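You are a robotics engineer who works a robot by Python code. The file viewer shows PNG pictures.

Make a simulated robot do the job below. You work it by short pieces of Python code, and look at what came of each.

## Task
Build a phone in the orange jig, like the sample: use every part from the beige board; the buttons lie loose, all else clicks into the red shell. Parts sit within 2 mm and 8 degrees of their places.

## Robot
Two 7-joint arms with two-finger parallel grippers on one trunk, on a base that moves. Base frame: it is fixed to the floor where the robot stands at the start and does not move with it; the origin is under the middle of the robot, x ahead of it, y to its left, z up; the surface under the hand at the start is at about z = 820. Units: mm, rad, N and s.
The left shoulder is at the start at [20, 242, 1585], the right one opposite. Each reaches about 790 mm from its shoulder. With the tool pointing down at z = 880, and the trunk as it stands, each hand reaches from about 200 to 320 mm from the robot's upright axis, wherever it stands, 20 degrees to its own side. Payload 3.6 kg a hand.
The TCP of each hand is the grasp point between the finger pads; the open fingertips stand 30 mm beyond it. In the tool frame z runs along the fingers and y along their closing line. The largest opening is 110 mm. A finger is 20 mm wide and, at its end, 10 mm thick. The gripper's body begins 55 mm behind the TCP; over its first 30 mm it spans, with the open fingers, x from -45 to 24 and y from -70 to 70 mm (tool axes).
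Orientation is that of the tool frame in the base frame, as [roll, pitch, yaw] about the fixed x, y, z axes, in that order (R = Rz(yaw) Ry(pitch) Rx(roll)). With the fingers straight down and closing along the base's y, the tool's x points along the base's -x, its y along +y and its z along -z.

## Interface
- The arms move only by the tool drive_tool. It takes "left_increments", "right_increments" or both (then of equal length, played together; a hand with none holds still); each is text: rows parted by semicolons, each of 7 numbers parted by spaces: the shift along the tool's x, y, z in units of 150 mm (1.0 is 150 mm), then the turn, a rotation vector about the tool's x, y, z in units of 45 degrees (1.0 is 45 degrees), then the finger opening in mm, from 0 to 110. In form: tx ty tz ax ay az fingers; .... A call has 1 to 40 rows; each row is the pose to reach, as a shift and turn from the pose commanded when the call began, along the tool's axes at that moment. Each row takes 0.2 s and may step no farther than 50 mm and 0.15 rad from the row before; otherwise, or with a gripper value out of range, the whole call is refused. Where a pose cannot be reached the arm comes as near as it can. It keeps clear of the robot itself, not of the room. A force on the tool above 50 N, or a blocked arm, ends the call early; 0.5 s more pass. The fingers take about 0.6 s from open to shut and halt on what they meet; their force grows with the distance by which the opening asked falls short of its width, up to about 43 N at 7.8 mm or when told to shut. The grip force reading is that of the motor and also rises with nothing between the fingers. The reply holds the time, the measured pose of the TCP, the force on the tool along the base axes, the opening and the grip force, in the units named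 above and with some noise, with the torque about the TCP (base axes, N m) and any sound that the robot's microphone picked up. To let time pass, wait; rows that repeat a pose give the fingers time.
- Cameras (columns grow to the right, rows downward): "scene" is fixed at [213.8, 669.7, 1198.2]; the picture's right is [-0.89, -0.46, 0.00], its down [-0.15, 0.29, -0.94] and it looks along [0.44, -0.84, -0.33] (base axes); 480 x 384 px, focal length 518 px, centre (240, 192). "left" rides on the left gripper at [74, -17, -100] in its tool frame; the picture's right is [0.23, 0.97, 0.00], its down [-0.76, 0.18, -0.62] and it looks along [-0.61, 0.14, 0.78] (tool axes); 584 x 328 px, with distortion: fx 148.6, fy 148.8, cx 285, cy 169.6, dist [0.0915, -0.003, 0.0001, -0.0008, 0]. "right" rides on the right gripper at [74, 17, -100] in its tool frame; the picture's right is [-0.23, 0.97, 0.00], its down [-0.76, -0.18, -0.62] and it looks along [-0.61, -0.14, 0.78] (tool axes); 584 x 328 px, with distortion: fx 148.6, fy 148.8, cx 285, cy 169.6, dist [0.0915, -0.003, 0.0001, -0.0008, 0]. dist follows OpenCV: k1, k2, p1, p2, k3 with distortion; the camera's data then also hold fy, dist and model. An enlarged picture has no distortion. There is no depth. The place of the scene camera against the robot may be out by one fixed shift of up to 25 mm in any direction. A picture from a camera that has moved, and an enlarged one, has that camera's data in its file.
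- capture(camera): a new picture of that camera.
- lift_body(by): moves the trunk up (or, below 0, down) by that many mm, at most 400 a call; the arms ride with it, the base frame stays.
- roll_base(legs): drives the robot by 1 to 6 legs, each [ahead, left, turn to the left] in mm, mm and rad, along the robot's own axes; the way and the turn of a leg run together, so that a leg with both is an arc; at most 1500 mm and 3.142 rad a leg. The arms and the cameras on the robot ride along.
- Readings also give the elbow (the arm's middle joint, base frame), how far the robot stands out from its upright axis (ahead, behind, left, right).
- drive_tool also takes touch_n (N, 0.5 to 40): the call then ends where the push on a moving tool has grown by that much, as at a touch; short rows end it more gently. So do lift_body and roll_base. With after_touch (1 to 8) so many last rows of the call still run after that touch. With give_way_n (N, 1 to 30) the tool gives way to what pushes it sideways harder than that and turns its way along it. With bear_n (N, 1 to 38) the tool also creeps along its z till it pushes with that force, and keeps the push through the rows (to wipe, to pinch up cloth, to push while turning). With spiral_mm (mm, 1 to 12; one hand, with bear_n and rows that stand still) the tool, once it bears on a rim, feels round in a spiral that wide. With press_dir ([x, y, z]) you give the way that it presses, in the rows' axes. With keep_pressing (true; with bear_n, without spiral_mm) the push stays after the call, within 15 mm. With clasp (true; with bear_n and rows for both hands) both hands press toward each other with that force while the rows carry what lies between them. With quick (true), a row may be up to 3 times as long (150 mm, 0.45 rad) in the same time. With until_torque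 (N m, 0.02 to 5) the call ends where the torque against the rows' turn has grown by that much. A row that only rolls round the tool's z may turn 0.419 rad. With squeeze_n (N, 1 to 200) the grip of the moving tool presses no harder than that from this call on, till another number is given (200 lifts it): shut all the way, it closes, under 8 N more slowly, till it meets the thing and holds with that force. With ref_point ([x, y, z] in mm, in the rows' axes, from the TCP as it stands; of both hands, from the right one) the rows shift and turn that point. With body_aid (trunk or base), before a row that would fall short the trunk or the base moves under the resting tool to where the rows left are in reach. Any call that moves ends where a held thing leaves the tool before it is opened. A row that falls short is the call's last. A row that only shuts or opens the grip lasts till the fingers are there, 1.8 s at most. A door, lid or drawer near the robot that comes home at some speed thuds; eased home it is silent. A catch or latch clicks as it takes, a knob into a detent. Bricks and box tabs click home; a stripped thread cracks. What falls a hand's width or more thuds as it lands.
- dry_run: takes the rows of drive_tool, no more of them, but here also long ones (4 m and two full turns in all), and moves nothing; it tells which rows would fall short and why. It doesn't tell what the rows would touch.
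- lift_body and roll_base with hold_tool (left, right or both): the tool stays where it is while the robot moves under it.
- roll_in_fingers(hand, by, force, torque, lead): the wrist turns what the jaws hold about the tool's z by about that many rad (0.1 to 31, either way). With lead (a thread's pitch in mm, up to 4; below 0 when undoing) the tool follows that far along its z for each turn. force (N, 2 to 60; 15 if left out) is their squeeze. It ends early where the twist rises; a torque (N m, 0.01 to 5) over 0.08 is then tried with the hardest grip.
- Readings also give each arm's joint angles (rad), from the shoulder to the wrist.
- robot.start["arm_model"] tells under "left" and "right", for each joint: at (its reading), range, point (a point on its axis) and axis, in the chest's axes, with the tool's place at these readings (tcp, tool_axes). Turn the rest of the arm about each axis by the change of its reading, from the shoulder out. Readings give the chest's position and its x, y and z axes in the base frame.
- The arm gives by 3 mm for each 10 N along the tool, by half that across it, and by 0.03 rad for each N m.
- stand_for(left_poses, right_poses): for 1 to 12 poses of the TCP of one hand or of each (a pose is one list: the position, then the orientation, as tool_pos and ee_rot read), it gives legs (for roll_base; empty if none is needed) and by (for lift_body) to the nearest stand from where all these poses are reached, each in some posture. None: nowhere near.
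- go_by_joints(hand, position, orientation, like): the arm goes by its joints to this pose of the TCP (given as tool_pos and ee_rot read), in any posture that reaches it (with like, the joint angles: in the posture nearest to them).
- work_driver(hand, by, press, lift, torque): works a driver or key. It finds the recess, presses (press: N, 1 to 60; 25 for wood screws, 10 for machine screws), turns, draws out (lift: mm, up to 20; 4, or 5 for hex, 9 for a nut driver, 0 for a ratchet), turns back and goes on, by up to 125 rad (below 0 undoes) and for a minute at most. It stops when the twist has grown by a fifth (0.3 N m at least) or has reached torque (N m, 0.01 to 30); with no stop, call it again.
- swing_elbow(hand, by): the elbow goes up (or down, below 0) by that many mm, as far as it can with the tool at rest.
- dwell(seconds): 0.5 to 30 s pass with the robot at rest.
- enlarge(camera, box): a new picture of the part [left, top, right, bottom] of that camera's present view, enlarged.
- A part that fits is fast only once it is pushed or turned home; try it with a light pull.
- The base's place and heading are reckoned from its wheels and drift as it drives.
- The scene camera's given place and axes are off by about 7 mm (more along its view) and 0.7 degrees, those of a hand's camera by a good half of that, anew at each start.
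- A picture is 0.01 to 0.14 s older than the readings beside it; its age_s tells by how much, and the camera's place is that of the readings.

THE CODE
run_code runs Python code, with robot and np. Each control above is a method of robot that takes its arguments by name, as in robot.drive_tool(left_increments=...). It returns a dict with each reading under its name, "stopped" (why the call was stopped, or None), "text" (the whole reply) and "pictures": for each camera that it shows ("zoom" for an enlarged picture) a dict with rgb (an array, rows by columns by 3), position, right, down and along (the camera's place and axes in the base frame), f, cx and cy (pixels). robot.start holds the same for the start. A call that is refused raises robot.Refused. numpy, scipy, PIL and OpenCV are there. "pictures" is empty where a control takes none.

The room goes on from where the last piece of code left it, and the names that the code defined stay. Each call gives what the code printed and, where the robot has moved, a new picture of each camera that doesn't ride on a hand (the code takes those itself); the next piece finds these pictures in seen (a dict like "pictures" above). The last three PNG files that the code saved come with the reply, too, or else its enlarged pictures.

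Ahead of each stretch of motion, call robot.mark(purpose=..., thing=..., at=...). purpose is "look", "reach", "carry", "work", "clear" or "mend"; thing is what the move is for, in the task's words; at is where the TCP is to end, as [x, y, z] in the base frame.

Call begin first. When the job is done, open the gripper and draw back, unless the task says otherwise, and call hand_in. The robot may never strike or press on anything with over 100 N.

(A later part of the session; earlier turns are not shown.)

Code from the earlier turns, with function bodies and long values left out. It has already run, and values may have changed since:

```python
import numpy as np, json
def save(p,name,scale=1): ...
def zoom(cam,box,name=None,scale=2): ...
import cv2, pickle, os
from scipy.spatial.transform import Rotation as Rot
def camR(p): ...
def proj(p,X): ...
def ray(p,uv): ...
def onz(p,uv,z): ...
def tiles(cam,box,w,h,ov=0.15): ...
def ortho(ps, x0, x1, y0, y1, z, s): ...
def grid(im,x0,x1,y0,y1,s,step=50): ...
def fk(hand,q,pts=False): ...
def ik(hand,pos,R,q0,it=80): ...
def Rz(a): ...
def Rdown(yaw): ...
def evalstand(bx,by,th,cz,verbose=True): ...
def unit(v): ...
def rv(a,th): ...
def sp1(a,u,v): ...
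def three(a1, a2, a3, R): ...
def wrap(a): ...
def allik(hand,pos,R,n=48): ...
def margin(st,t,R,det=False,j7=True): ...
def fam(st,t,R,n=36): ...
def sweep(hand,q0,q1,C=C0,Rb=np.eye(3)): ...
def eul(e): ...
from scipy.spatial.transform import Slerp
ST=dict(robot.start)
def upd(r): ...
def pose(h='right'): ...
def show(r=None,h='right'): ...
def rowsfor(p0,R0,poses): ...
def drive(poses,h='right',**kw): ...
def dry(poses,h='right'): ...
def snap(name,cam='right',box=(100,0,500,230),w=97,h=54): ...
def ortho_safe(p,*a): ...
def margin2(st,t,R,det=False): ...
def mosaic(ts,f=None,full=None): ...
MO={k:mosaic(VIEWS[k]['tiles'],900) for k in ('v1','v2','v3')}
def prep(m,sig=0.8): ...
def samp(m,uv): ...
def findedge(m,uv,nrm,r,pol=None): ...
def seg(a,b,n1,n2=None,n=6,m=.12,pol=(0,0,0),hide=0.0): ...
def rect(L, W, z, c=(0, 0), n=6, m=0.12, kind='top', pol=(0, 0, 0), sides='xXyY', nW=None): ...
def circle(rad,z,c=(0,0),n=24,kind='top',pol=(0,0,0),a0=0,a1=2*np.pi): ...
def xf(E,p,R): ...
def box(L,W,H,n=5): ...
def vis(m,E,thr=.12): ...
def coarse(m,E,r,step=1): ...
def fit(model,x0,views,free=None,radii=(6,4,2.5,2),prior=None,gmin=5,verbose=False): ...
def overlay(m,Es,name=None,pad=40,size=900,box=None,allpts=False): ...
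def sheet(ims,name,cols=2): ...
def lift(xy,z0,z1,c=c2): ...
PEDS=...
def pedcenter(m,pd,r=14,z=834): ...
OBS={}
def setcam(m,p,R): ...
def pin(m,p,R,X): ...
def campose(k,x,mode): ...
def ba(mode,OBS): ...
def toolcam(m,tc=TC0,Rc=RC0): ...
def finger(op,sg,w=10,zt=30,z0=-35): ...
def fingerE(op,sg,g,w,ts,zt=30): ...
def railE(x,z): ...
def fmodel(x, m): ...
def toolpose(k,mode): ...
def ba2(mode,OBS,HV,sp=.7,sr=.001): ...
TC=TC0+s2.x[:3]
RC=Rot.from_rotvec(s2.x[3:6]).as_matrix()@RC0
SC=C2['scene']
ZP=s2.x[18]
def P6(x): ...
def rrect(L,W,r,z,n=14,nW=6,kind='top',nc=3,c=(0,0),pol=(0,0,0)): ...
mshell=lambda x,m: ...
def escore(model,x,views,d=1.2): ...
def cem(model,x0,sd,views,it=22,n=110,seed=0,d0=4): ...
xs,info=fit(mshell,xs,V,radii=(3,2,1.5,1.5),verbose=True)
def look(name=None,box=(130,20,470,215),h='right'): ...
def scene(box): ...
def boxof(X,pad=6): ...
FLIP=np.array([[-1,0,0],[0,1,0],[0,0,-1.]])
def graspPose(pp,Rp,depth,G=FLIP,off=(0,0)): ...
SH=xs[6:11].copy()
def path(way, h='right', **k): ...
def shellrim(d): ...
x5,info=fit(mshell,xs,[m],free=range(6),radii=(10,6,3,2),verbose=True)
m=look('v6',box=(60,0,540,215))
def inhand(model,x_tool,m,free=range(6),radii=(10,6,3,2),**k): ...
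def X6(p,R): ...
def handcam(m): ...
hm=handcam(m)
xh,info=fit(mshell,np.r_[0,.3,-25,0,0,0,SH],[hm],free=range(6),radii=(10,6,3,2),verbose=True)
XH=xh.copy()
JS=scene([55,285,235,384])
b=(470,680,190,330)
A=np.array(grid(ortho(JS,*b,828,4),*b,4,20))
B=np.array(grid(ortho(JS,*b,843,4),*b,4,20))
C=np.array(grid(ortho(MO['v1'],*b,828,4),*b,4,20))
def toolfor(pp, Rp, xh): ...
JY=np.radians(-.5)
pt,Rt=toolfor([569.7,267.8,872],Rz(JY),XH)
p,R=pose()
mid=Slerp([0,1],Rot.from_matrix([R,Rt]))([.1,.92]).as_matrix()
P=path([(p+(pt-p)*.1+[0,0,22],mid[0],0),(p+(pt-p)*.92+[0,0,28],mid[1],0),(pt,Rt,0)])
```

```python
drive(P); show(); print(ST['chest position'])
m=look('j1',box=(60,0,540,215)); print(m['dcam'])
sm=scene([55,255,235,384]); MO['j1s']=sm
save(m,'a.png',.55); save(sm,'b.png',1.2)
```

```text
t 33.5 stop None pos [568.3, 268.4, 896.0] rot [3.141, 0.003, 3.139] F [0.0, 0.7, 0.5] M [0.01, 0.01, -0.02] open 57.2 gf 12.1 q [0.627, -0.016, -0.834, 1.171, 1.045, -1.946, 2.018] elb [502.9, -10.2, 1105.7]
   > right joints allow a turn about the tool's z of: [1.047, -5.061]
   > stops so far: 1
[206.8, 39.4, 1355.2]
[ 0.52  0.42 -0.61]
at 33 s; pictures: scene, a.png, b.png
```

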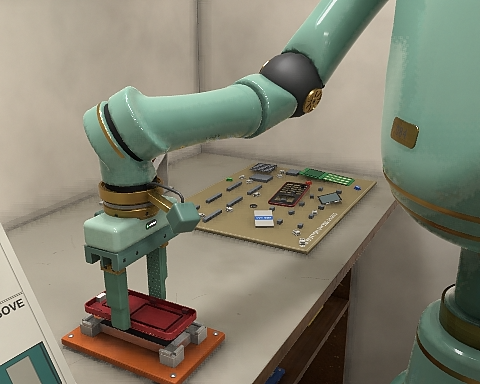

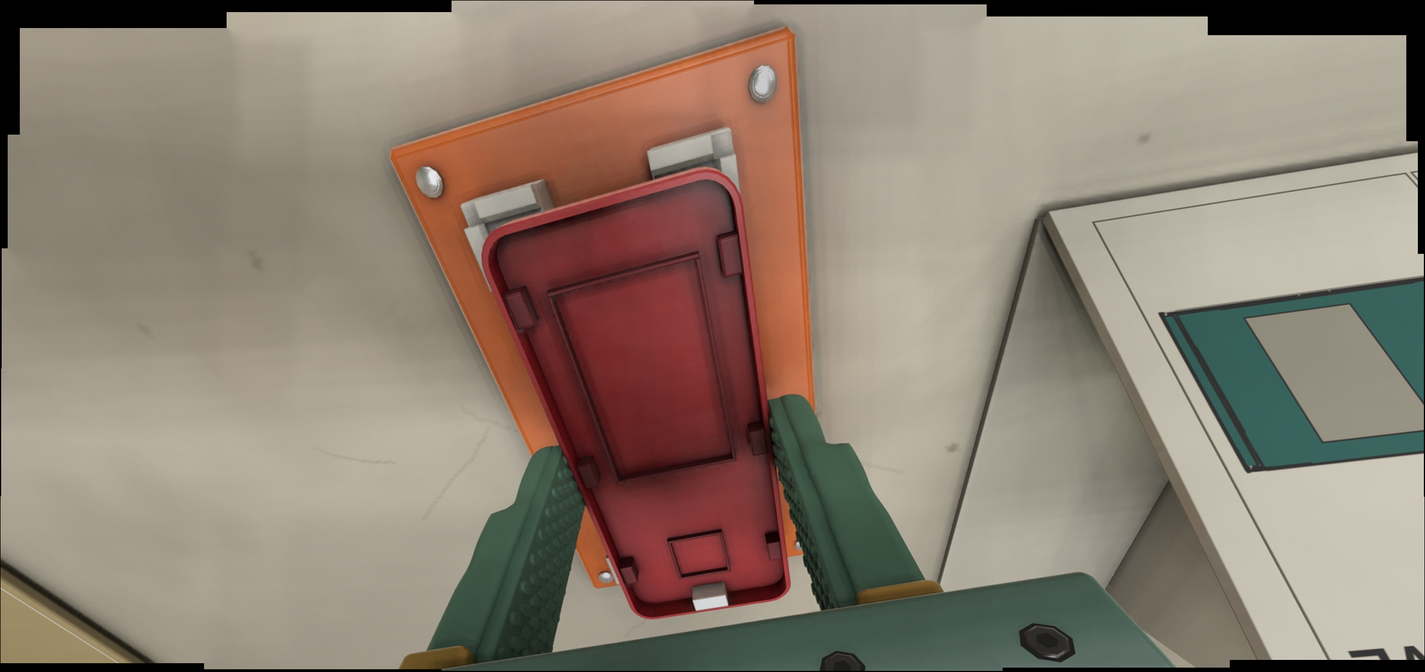

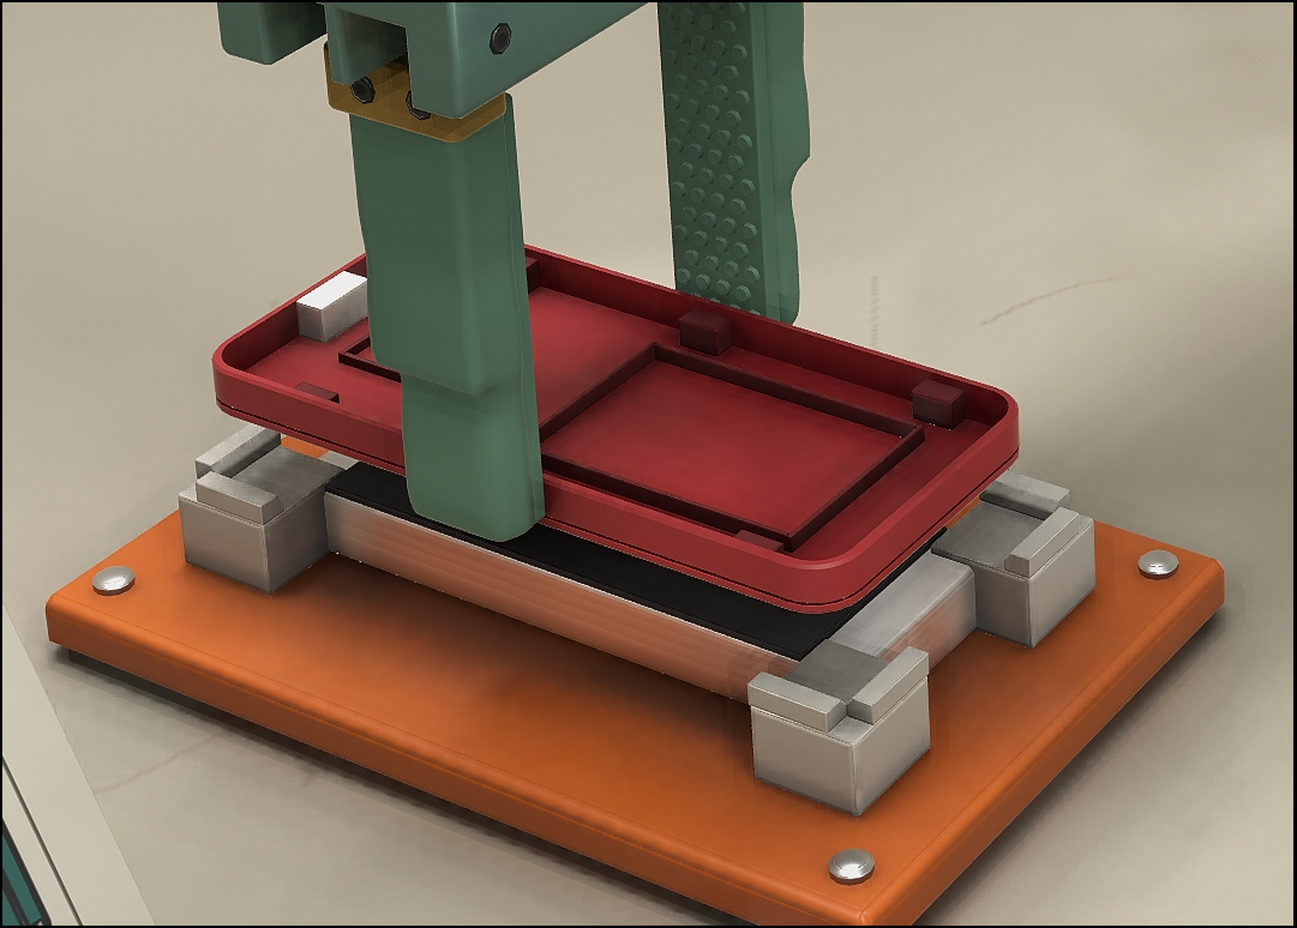

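```python
def jigE(d,pad=True,only=None):
    a,b,lw,ll,h,pL,pW,ll2=d   # a,b: outer faces of lips; lw: top width; ll: lip length; h: lip height
    E=[]
    for sx in(-1,1):
        for sy in(-1,1):
            if only and (sx,sy) not in only: continue
            E.append(rect(lw,ll,h,(sx*(a-lw/2),sy*(b-ll2-ll/2)),n=2,nW=5,m=.25,pol=(-1,-1,-1)))
            E.append(rect(ll,lw,h,(sx*(a-ll2-ll/2),sy*(b-lw/2)),n=5,nW=2,m=.25,pol=(-1,-1,-1)))
    if pad: E.append(rect(pL,pW,0,n=16,nW=8,m=.06,sides='yX',pol=(1,1,1))); E.append(rect(pL,pW,0,n=16,nW=8,m=.06,sides='xY',pol=(-1,-1,-1)))
    return np.vstack(E)
mj=lambda x,m: xf(jigE(x[4:12]),x[:3],Rz(x[3]))
xj=np.array([569.2,268,842.3,JY,70.5,34,3.6,16,4,102,41,4.5])
xj=cem(mj,xj,[.7,.7,0,.003,.5,.5,.4,.5,.5,1,1,.4],[JS],it=18)
xj,info=fit(mj,xj,[JS],free=[0,1,3,4,5,6,7,8,9,10,11],radii=(3,2,1.5),verbose=True); print(np.degrees(xj[3]))
overlay(JS,mj(xj,0),'a.png',size=1400,pad=20);
overlay(m,xf(jigE(xj[4:],False,[(-1,-1),(-1,1)]),xj[:3],Rz(xj[3])),'b.png',size=1200,pad=60);
```

```text
[570.06 266.59 842.3   -0.01  71.11  34.76   3.89  15.24   3.91 101.1   40.94   5.05] {'n': array([157]), 'med': np.float64(0.1), 'inl': np.float64(0.99), 'sd': array([0.03, 0.03, 0.  , 0.03, 0.03, 0.05, 0.06, 0.03, 0.09, 0.06, 0.05])}
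-0.7108479053100849
at 33 s; pictures: a.png, b.png
```

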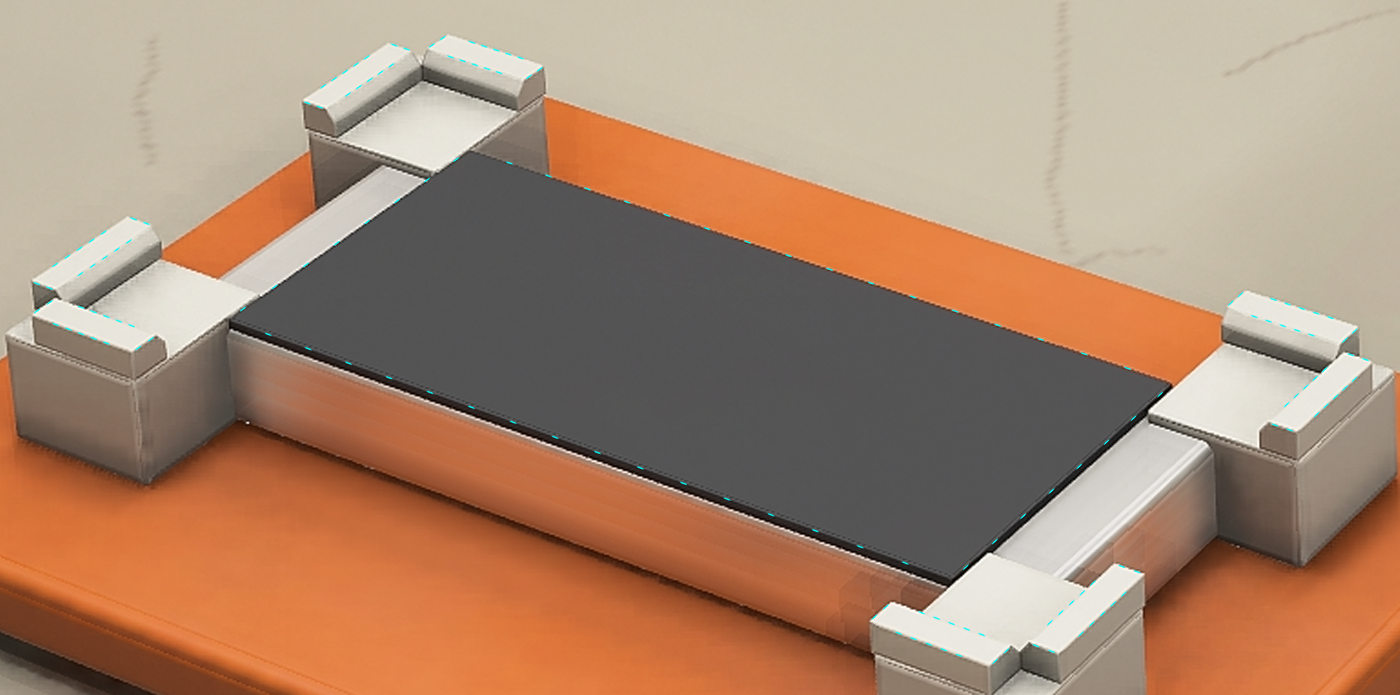

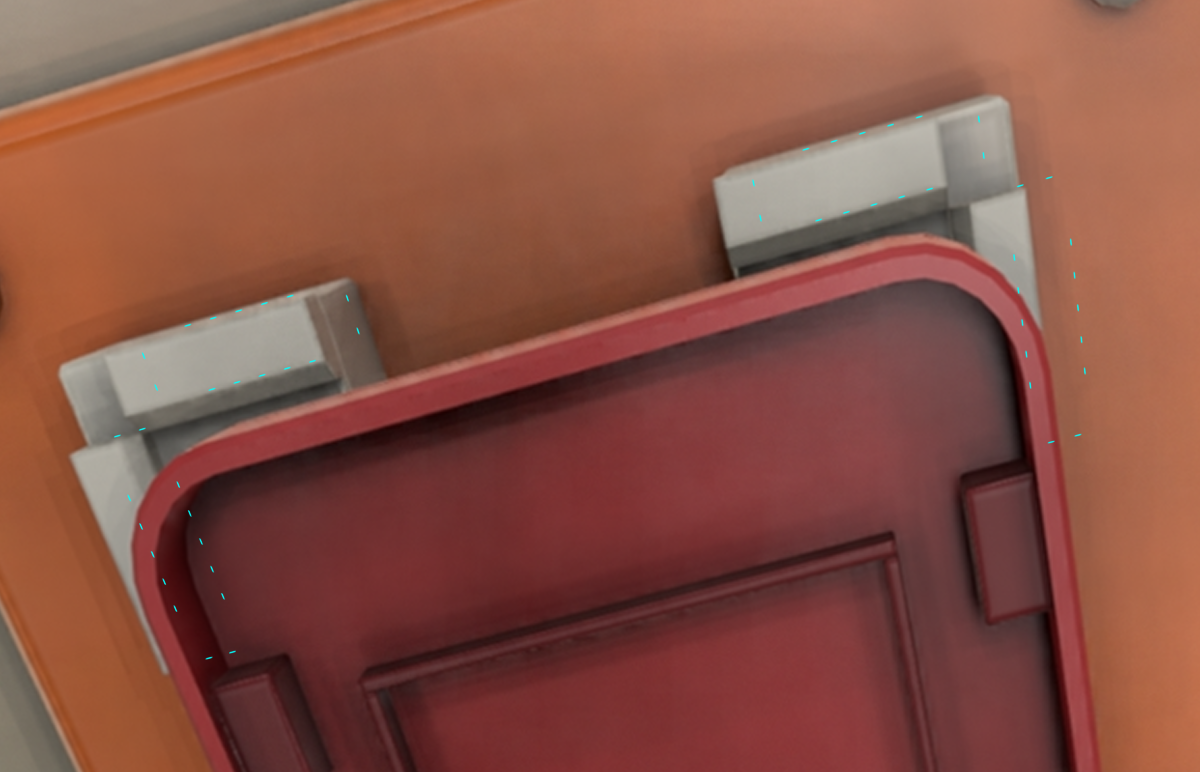

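```python
JD=xj[4:].copy()
hm=handcam(m); XH,info=fit(mshell,XH,[hm],free=range(6),radii=(4,3,2),verbose=True); print(np.degrees(XH[3:6]))
def partworld(xh,m=None):
    p,R=pose() if m is None else m['tool']; Rf=R@FLIP.T; ph,Rh=P6(xh); return p+Rf@ph,Rf@Rh
sp_,sR=partworld(XH,m); print('shell',sp_,np.degrees(Rot.from_matrix(sR).as_euler('xyz')))
def jig_near(d):
    a,b,lw,ll,h,pL,pW,ll2=d; E=[]
    for sy in(-1,1):
        E.append(rect(lw,ll,h,(-(a-lw/2),sy*(b-ll2-ll/2)),n=3,nW=6,m=.25,pol=(-1,-1,-1)))
        E.append(rect(6,lw,h,(-(a-ll2-3),sy*(b-lw/2)),n=4,nW=3,m=.2,pol=(-1,-1,-1),sides='x'+('y' if sy<0 else 'Y')))
    return np.vstack(E)
m['id']='h'; sm['id']='s'; JS['id']='J'
def joint(x,v):
    if v['id']=='h': return xf(jig_near(JD),x[:3],Rz(x[3]))
    if v['id']=='J': return xf(jigE(JD),x[:3]-x[4:7],Rz(x[3]))
    return xf(shellrim(SH)[:104],sp_-x[4:7],sR)
x=np.array([570,263.8,842.3,xj[3],0,-2.8,0])
x[4:7]=cem(joint,x,[0,0,0,0,1.5,1.5,1.5],[sm],it=14)[4:7]; print(x)
x[:3]=xj[:3]+x[4:7]
x[:3]=cem(joint,x,[1,1,1,0,0,0,0],[m,JS],it=14)[:3]; print(x)
x,info=fit(joint,x,[m,JS,sm],radii=(4,3,2,1.5),verbose=True); print(np.degrees(x[3]))
sheet([overlay(m,joint(x,m),size=1000,pad=40),overlay(sm,joint(x,sm),size=1000,pad=20)],'a.png',1)
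```

```text
[  0.55  -0.14 -24.73   0.     0.01  -0.   130.29  57.99   1.68   8.21   8.1 ] {'n': array([92]), 'med': np.float64(0.28), 'inl': np.float64(0.85), 'sd': array([0.02, 0.02, 0.06, 0.  , 0.  , 0.  ])}
[ 0.15  0.37 -0.04]
shell [568.92 268.27 871.27] [ 0.18  0.19 -0.19]
[570.   263.8  842.3   -0.01  -1.83  -1.91   2.31]
[569.98 263.85 843.6   -0.01  -1.83  -1.91   2.31]
[569.85 263.79 843.96  -0.01  -0.19  -2.83   1.65] {'n': array([ 19, 157,  29]), 'med': np.float64(0.11), 'inl': np.float64(0.98), 'sd': array([0.02, 0.03, 0.05, 0.  , 0.1 , 0.13, 0.11])}
-0.7065317995960789
at 33 s; pictures: a.png
```

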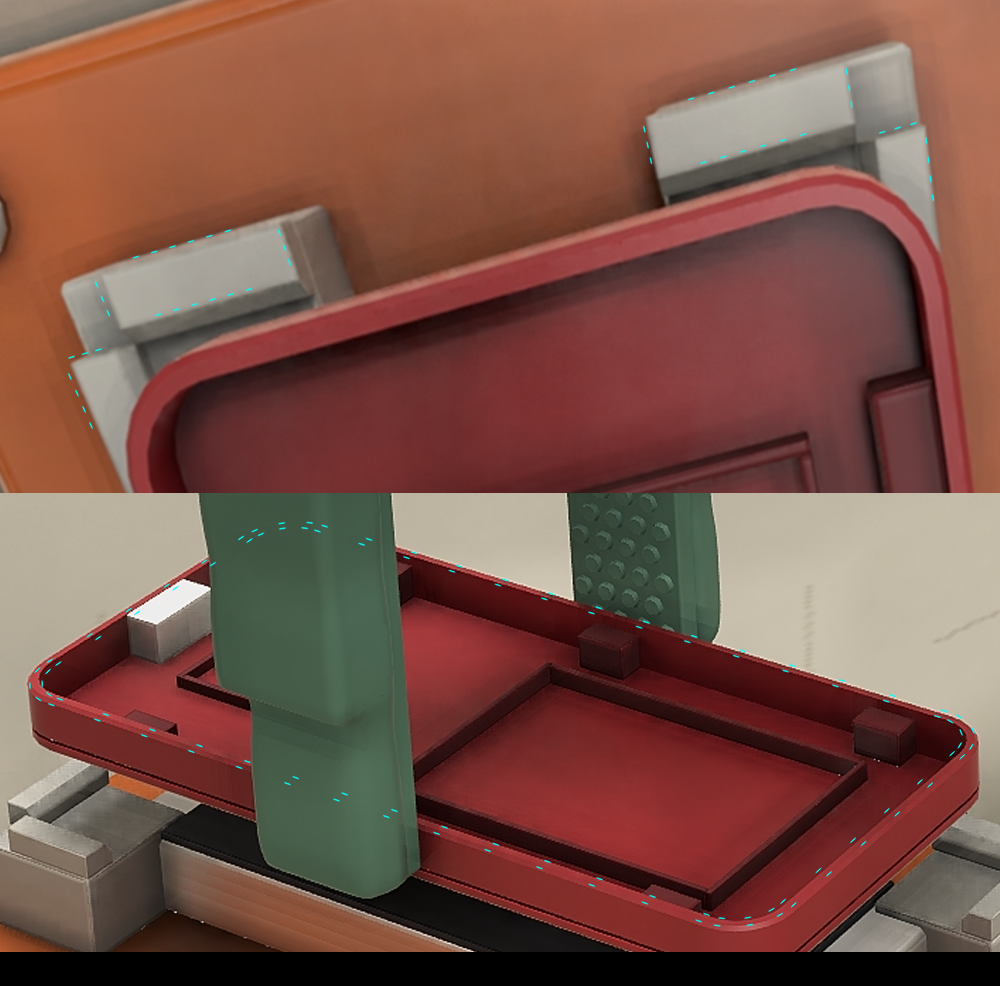

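```python
def rim_scene(d):
    L,W,t,r,H=d
    o=rrect(L,W,r,0,n=24,nW=10,nc=4); i=rrect(L-2*t,W-2*t,r-t,0,n=24,nW=10,nc=4)
    E=[]
    for e,outer in((o,True),(i,False)):
        out=np.c_[e[:,4],-e[:,3]]; near=out@unit(np.array([-356,406.]))>0
        e=e.copy()
        if outer: e[:,12:]=np.where(near[:,None],[-1,-.4,-.4],[.5,1,1])
        else: e[:,12:]=[1,.4,.4]; e=e[~near]
        E.append(e)
    return np.vstack(E)
def greenmask(v):
    f=cv2.GaussianBlur(v['rgb'],(0,0),1.5).astype(int); k=(f[...,1]>f[...,0]*1.13+3)&(f[...,1]>f[...,2]*1.03)
    return cv2.dilate(cv2.morphologyEx(k.astype(np.uint8),cv2.MORPH_OPEN,np.ones((5,5),np.uint8)),np.ones((9,9),np.uint8))>0
sm['mask']=greenmask(sm); m['mask']=greenmask(m)
def screws(d,which): return np.vstack([circle(d[2],d[3],(sx*d[0],sy*d[1]),n=16,pol=(0,-.5,-1)) for sx,sy in which])
def joint(x,v):
    if v['id']=='h': return xf(np.vstack([jig_near(x[7:15]),screws(x[15:19],[(-1,-1),(-1,1)])]),x[:3],Rz(x[3]))
    if v['id']=='J': return xf(np.vstack([jigE(x[7:15]),screws(x[15:19],[(-1,-1),(-1,1),(1,1)])]),x[:3]-x[4:7],Rz(x[3]))
    return xf(rim_scene(SH),sp_-x[4:7],sR)
x=np.r_[569.85,264,843.5,xj[3],-.2,-2.8,1.3,JD,77.5,44.5,3.5,-12.3]
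x[4:7]=cem(joint,x,np.r_[0,0,0,0,1,1,1,np.zeros(12)],[sm],it=14)[4:7]; print(x[4:7])
x[:3]=xj[:3]+x[4:7]
x=cem(joint,x,np.r_[0,0,0,0,0,0,0,np.zeros(8),.7,.7,.2,.7],[JS],it=14); print(x)
x,info=fit(joint,x,[m,JS,sm],radii=(6,4,3,2,1.5),verbose=True); print(np.degrees(x[3]))
sheet([overlay(m,joint(x,m),size=1000,pad=40),overlay(sm,joint(x,sm),size=1000,pad=20)],'a.png',1)
```

```text
[ 0.26 -4.19  0.71]
[570.32 262.4  843.01  -0.01   0.26  -4.19   0.71  71.11  34.76   3.89  15.24   3.91 101.1   40.94   5.05  77.2   44.79   3.41 -12.7 ]
[570.2  262.61 842.91  -0.01  -1.27  -2.32   2.02  71.42  34.94   4.12  15.31   3.95 101.5   41.1    5.11  77.44  44.91   3.48 -12.76] {'n': array([ 31, 197,  44]), 'med': np.float64(0.16), 'inl': np.float64(0.99), 'sd': array([0.07, 0.08, 0.1 , 0.  , 0.28, 0.34, 0.25, 0.07, 0.04, 0.03, 0.06, 0.03, 0.13, 0.07, 0.05, 0.07, 0.06, 0.03, 0.04])}
-0.7037575542753047
at 33 s; pictures: a.png
```

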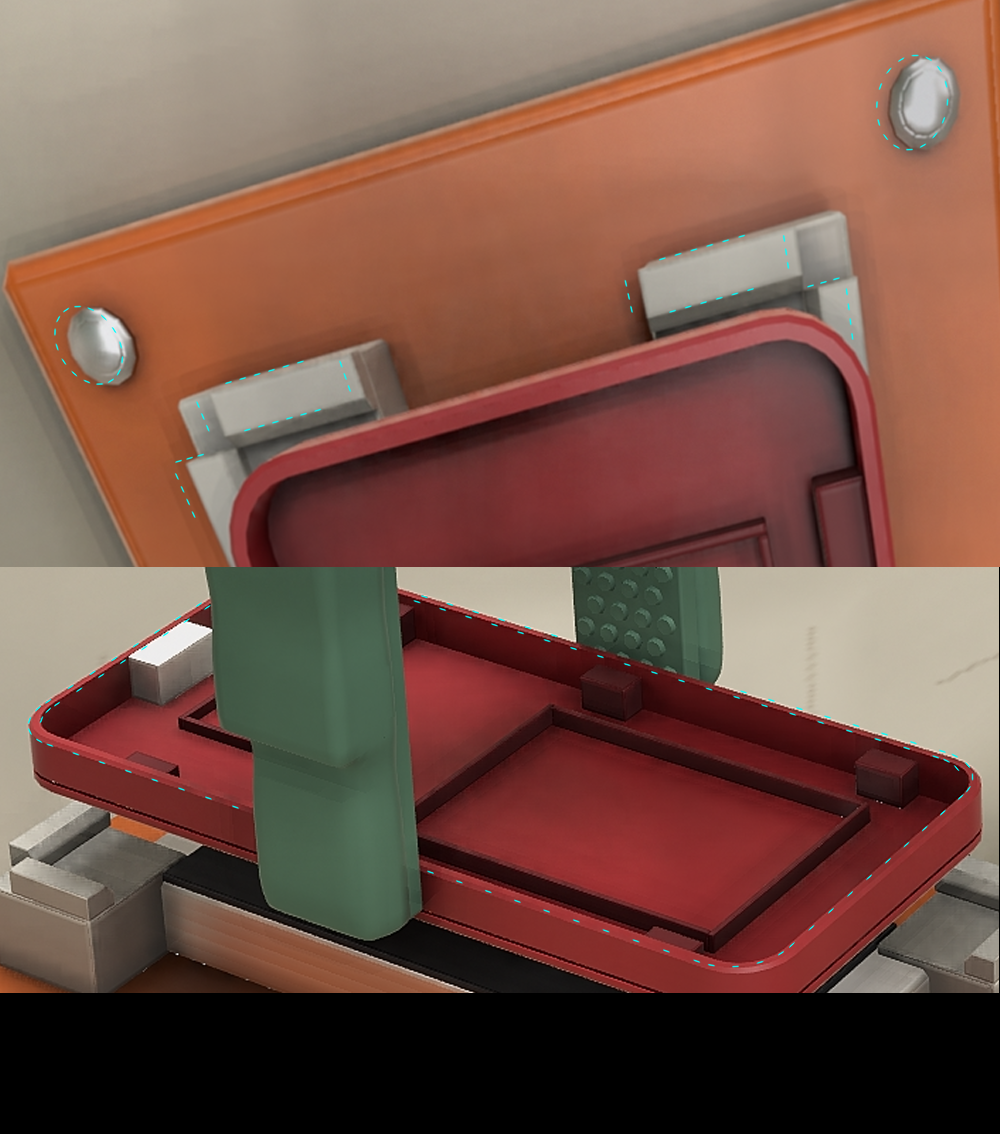

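```python
x[:3]=[570.1,264.1,842.9]
x,info=fit(joint,x,[m],free=[0,1,2,3],radii=(5,3,2,1.5),verbose=True); print(np.degrees(x[3]))
x[4:7]=x[:3]-np.array([571.47,264.93,840.89])
x[3]=np.radians(-.7)
def rim_scene(d,H=9.6):
    L,W,t,r,_=d
    o=rrect(L,W,r,0,n=24,nW=10,nc=4); i=rrect(L-2*t,W-2*t,r-t,0,n=24,nW=10,nc=4)
    far=lambda e:(np.c_[e[:,4],-e[:,3]]@unit(np.array([-356,406.]))<0)
    o=o[far(o)]; o[:,12:]=[.5,1,1]; i=i.copy(); i[far(i),12:]=[1,.4,.4]
    return np.vstack([o,i])
sheet([overlay(m,joint(x,m),size=1000,pad=40),overlay(sm,joint(x,sm),size=1000,pad=20)],'a.png',1); print(x[:7])
```

```text
[570.35 264.13 842.32  -0.01  -1.27  -2.32   2.02  71.42  34.94   4.12  15.31   3.95 101.5   41.1    5.11  77.44  44.91   3.48 -12.76] {'n': array([52]), 'med': np.float64(0.31), 'inl': np.float64(0.92), 'sd': array([0.02, 0.04, 0.09, 0.  ])}
-0.38422253145236673
[570.35 264.13 842.32  -0.01  -1.12  -0.8    1.43]
at 33 s; pictures: a.png
```

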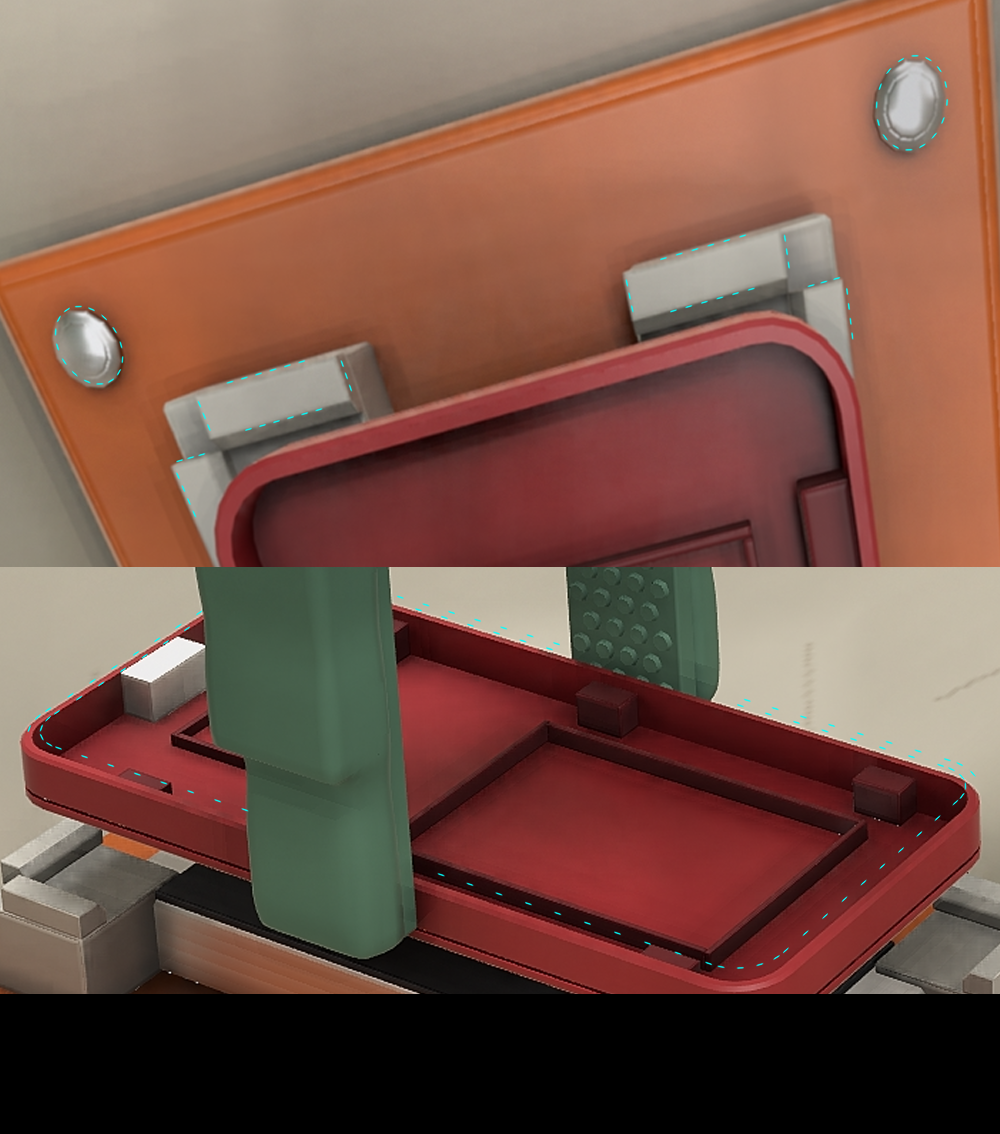

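```python
def fingerbox(op,g=.68,w=9.66):
    E=[]; n=(0,0,0)
    for sg in(-1,1):
        y=sg*(op/2+g)
        for xx in(-w,w): E.append(seg((xx,y,0),(xx,y,30),n,n=16,m=0))
        E.append(seg((-w,y,30),(w,y,30),n,n=10,m=0)); E.append(seg((w,y,30),(w,y+sg*3,30),n,n=3,m=0))
    return np.vstack(E)
def allvis(E,v): E=E.copy(); E[:,6:9]=E[:,9:12]=unit(v['position']-E[:,:3]); return E
x2=x.copy(); x2[4:7]=cem(joint,x,np.r_[0,0,0,0,1.5,1.5,1.5,np.zeros(12)],[sm],it=16,d0=6)[4:7]
x2,info=fit(joint,x2,[sm],free=[4,5,6],radii=(3,2,1.5)); print(x2[4:7],info)
p,R=m['tool']; smn={k:v for k,v in sm.items() if k!='mask'}
overlay(smn,[joint(x2,sm),allvis(xf(fingerbox(57.2),p-x2[4:7],R),sm),xf(jigE(x[7:15]),x[:3]-x2[4:7],Rz(x[3]))],'a.png',size=1500,pad=20);
```

```text
[ 3.09 -6.71 -1.28] {'n': [67], 'med': 0.4244570894558255, 'inl': 0.8955223880597015, 'sd': array([0.24, 0.3 , 0.23])}
at 33 s; pictures: a.png
```

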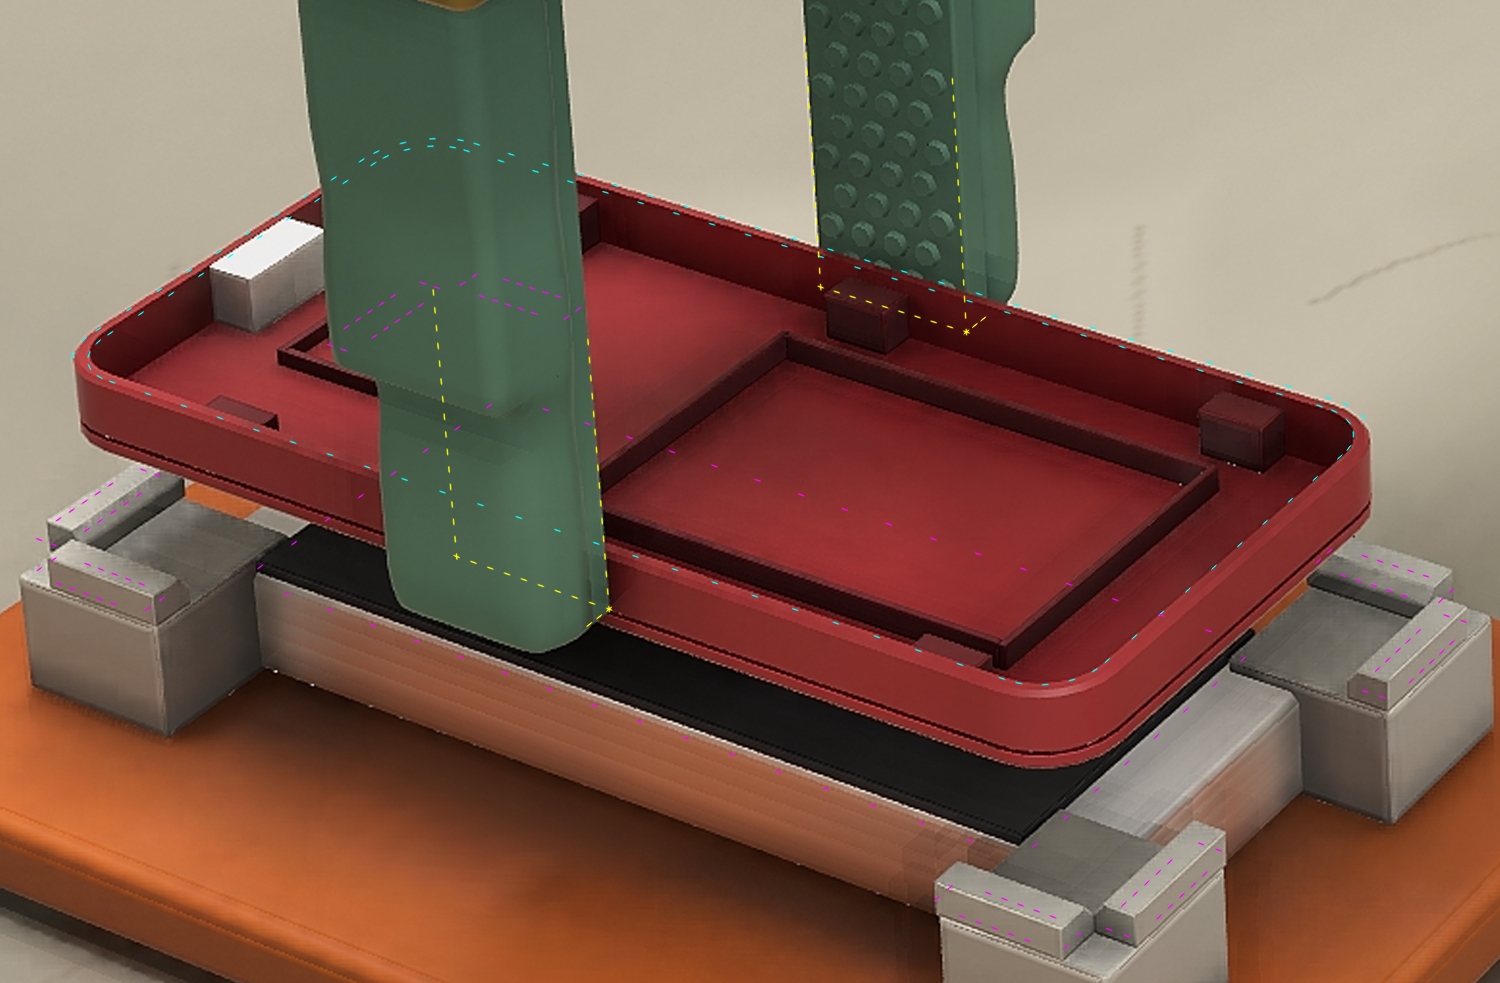

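```python
SC0=(SC[0].copy(),SC[1].copy())
def scam(e): return SC0[0]+e[:3],Rot.from_rotvec(e[3:6]).as_matrix()@SC0[1]
def toS0(E,e):
    p,R=scam(e); M=SC0[1]@R.T; return xf(E,SC0[0]-M@p,M)
def joint(x,v):
    e=np.r_[x[4:7],x[19:22]]
    if v['id']=='h': return xf(np.vstack([jig_near(x[7:15]),screws(x[15:19],[(-1,-1),(-1,1)])]),x[:3],Rz(x[3]))
    if v['id']=='J': return toS0(xf(np.vstack([jigE(x[7:15]),screws(x[15:19],[(-1,-1),(-1,1),(1,1)])]),x[:3],Rz(x[3])),e)
    return toS0(xf(rim_scene(SH),sp_,sR),e)
so=[(j,uv) for (k,j),uv in OBS.items() if k=='scene']
def pedprior(x):
    p,R=scam(np.r_[x[4:7],x[19:22]])
    return np.concatenate([(pin(MO['scene'],p,R,[*PEDS[j][:2],ZP])[0]-uv)*.3 for j,uv in so])
xx=np.r_[x[:19],0,0,0]; xx[4:7]=x2[4:7]; k=.988
xx[7:19]*=k; xx[:3]=SC0[0]+xx[4:7]+k*(np.array([571.47,264.93,840.89])-SC0[0]); print(xx[:3])
xx[:3]=cem(joint,xx,np.r_[.6,.6,.6,np.zeros(19)],[m,JS],it=12)[:3]; print(xx[:3])
xx,info=fit(joint,xx,[m,JS,sm],free=range(19),radii=(4,3,2),verbose=False); print(xx)
xx,info=fit(joint,xx,[m,JS,sm],radii=(3,2,1.5),prior=pedprior,verbose=True); print(np.degrees(xx[3]),xx[19:]*1e3,pedprior(xx)/.3)
sheet([overlay(m,joint(xx,m),size=1000,pad=40),overlay(smn,[joint(xx,sm),joint(xx,JS)],size=1000,pad=20)],'a.png',1)
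```

```text
[570.18 263.35 843.96]
[569.47 264.15 844.56]
[569.42 264.19 844.69  -0.01   3.2   -6.88  -1.41  70.35  34.36   3.79  14.97   3.87 100.03  40.51   5.04  76.27  44.35   3.41 -12.54   0.     0.     0.  ]
[569.43 264.19 844.66  -0.01   3.34  -6.55  -1.16  70.34  34.37   3.77  14.99   3.87 100.02  40.54   5.02  76.29  44.37   3.41 -12.55  -0.     0.    -0.  ] {'n': array([ 67, 204,  67]), 'med': np.float64(0.23), 'inl': np.float64(0.96), 'sd': array([0.06, 0.04, 0.07, 0.  , 0.36, 0.4 , 0.42, 0.06, 0.03, 0.03, 0.04, 0.03, 0.12, 0.06, 0.03, 0.06, 0.03, 0.02, 0.04, 0.  , 0.  , 0.  ])}
-0.6827872930701855 [-0.13  0.48 -0.28] [-0.01  5.07  0.78  5.43  1.4   4.82  1.73  4.28  0.51  4.6   0.98  3.47]
at 33 s; pictures: a.png
```

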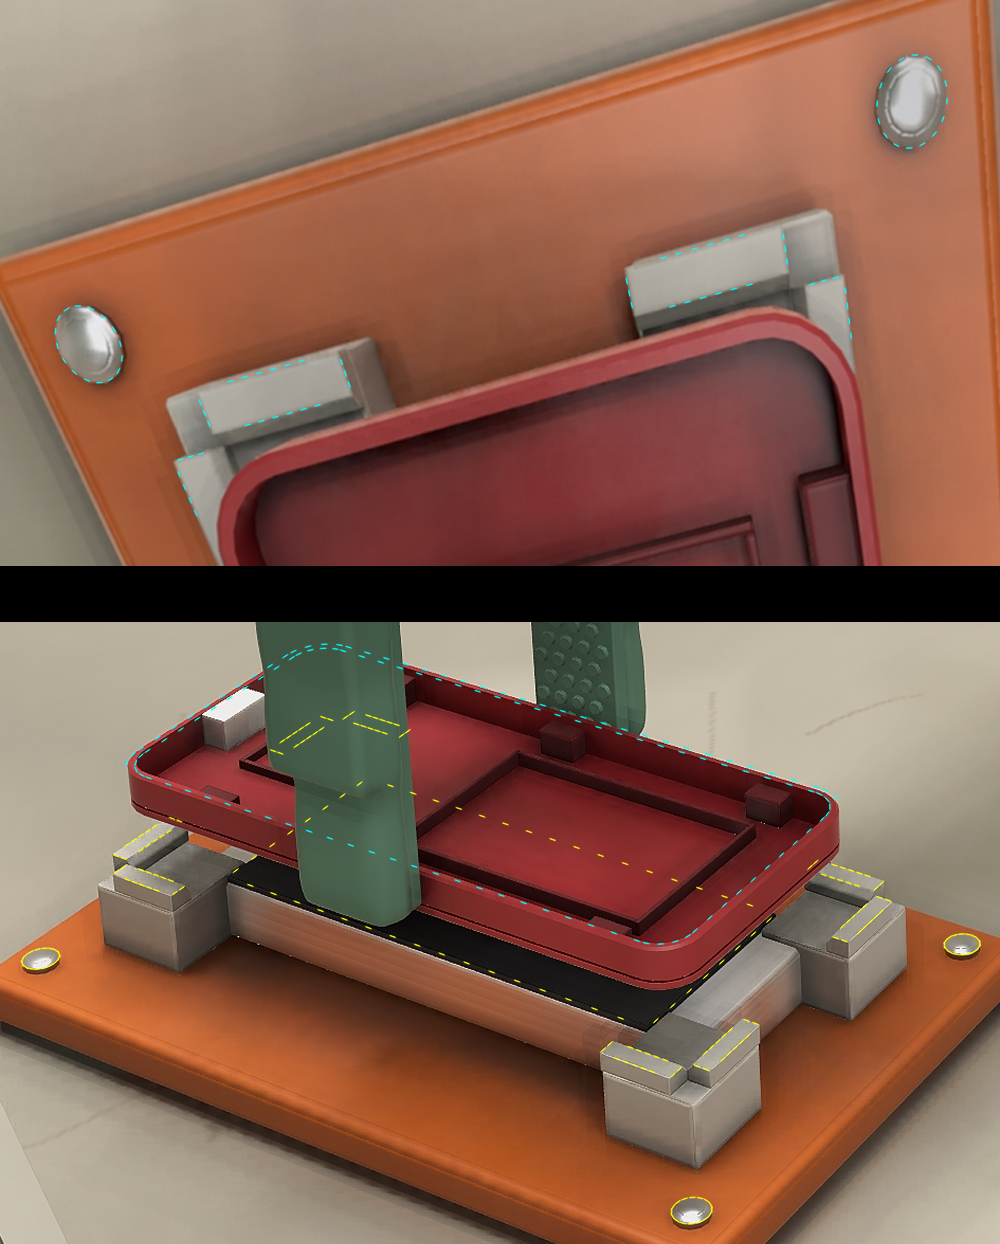

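```python
SCJ=scam(np.r_[xx[4:7],xx[19:22]]); JP=xx[:3].copy(); JY=xx[3]; JD=xx[7:15].copy(); JSC=xx[15:19].copy()
def scenej(box=(55,270,235,384)):
    v=mosaic(tiles('scene',list(box),80,64)); return setcam(v,*SCJ)
jigH=np.vstack([jig_near(JD),screws(JSC,[(-1,-1),(-1,1)])])
mjh=lambda x,v: xf(jigH,x[:3],Rz(x[3]))
pt,Rt=toolfor(JP+[0,0,9.5+6],Rz(JY),XH)
P=path([(pt,Rt,0)],vmax=6); drive(P+[P[-1]]); show(); print(pt)
m=look('j2',box=(150,0,420,215)); print(m['dcam']); m['mask']=greenmask(m)
xj2,info=fit(mjh,np.r_[JP,JY],[m],radii=(8,5,3,2),verbose=True); print('jig seen off by',xj2[:3]-JP,np.degrees(xj2[3]-JY))
hm=handcam(m); XH2,info=fit(mshell,XH,[hm],free=range(6),radii=(4,3,2),verbose=True); print(np.degrees(XH2[3:6]))
sp_,sR=partworld(XH2,m); print('shell - jig',sp_-xj2[:3],np.degrees(Rot.from_matrix(sR).as_euler('xyz')))
sm=scenej(); sm['mask']=greenmask(sm)
ms=lambda x,v: xf(rim_scene(SH),x[:3],sR)
xs2,info=fit(ms,sp_,[sm],radii=(5,3,2),prior=lambda x:(x-sp_)/1.,verbose=True); print('scene: shell - jig',xs2-JP)
sheet([overlay(m,[mjh(xj2,m),xf(shellrim(SH),sp_,sR)],size=800,pad=20),overlay(sm,ms(xs2,0),size=800,pad=60)],'a.png')
```

```text
t 34.8 stop None pos [569.2, 263.7, 884.9] rot [3.139, 0.001, 3.132] F [-0.2, 0.6, -0.1] M [-0.02, 0.01, 0.0] open 57.2 gf 11.8 q [0.614, -0.007, -0.841, 1.155, 1.023, -1.899, 1.997] elb [499.0, -18.3, 1103.4]
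   > right joints allow a turn about the tool's z of: [1.047, -5.061]
   > stops so far: 1
[568.73 264.41 884.88]
[ 0.34  0.25 -0.97]
[569.75 264.34 845.53  -0.01] {'n': array([71]), 'med': np.float64(0.22), 'inl': np.float64(0.99), 'sd': array([0.01, 0.03, 0.06, 0.  ])}
jig seen off by [0.32 0.15 0.87] 0.0430485219171336
[  0.54  -0.11 -24.65  -0.     0.01  -0.   130.29  57.99   1.68   8.21   8.1 ] {'n': array([85]), 'med': np.float64(0.32), 'inl': np.float64(0.89), 'sd': array([0.02, 0.02, 0.06, 0.  , 0.  , 0.  ])}
[-0.22  0.31 -0.07]
shell - jig [ 0.01 -0.69 14.72] [-0.07  0.26 -0.62]
[568.7  263.85 860.2 ] {'n': array([64]), 'med': np.float64(0.6), 'inl': np.float64(0.78), 'sd': array([0.21, 0.25, 0.2 ])}
scene: shell - jig [-0.74 -0.34 15.55]
at 35 s; pictures: scene, a.png
```

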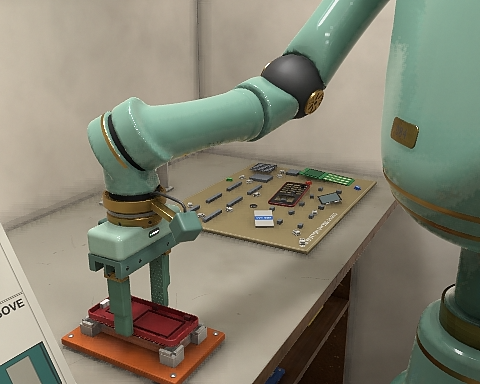

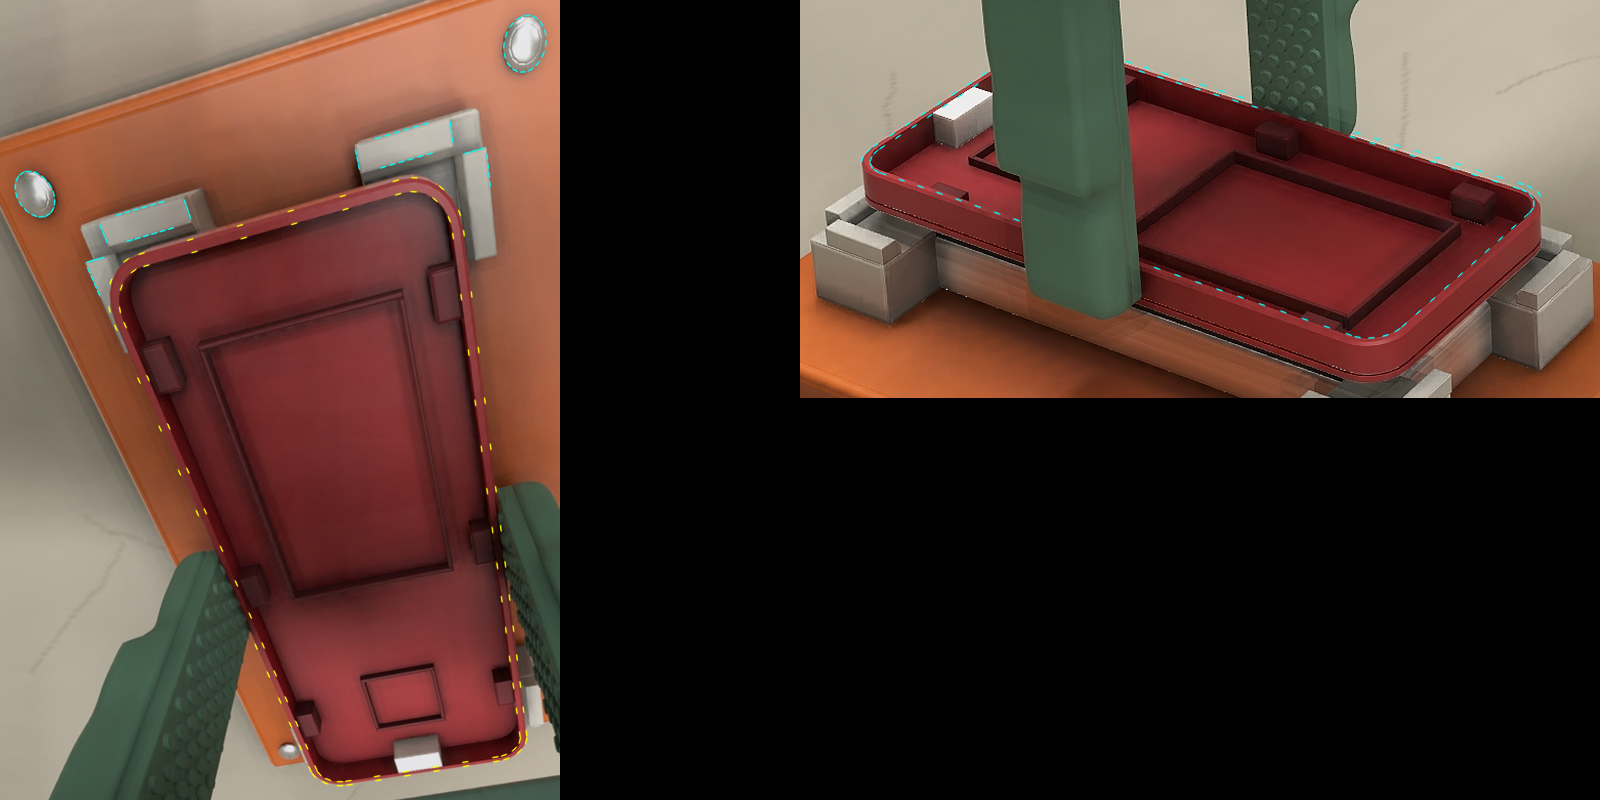

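```python
XH=XH2
p,R=pose(); Rt=toolfor(JP,Rz(JY),XH)[1]
P=[(p+[0,.7,-.6],Rt,0)]+[(p+[0,.7,-z],Rt,0) for z in np.arange(1.8,8.5,1.2)]
drive(P,touch_n=4); show()
m=look('j3',box=(150,0,420,215)); print(m['dcam']); m['mask']=greenmask(m)
xj2,info=fit(mjh,np.r_[JP,JY],[m],radii=(8,5,3,2),verbose=True); print('jig seen off by',xj2[:3]-JP,np.degrees(xj2[3]-JY))
hm=handcam(m); XH2,info=fit(mshell,XH,[hm],free=range(6),radii=(8,5,3,2),verbose=True); print(np.degrees(XH2[3:6]))
sp_,sR=partworld(XH2,m); print('shell - jig',sp_-xj2[:3],np.degrees(Rot.from_matrix(sR).as_euler('xyz')))
sm=scenej(); save(sm,'a.png',1.3)
```

```text
t 37.0 stop stopped in row 7 (right hand): the force on the tool changed by as much as was asked; the commanded pose now lies on the row's line, as far along as the tool got pos [568.5, 266.3, 878.1] rot [3.14, 0.01, 3.128] F [0.4, -1.4, 0.6] M [-0.06, 0.03, 0.07] open 57.2 gf 12.8 q [0.616, -0.014, -0.85, 1.126, 0.998, -1.868, 1.986] elb [503.7, -12.7, 1102.1]
   > right joints allow a turn about the tool's z of: [1.047, -5.061]
   > stops so far: 1
   > stopped in row 7 (right hand): the force on the tool changed by as much as was asked; the commanded pose now lies on the row's line, as far along as the tool got
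[ 0.23 -1.06 -0.05]
[569.22 264.   842.84  -0.01] {'n': array([33]), 'med': np.float64(0.12), 'inl': np.float64(1.0), 'sd': array([0.01, 0.06, 0.15, 0.  ])}
jig seen off by [-0.22 -0.19 -1.82] 0.033723754867205476
[  0.56  -0.12 -24.6   -0.     0.02  -0.   130.29  57.99   1.68   8.21   8.1 ] {'n': array([78]), 'med': np.float64(0.19), 'inl': np.float64(0.91), 'sd': array([0.02, 0.02, 0.06, 0.  , 0.  , 0.  ])}
[-0.27  0.91 -0.02]
shell - jig [ 0.09  2.21 10.66] [-0.18  0.34 -0.8 ]
at 37 s; pictures: scene, a.png
```

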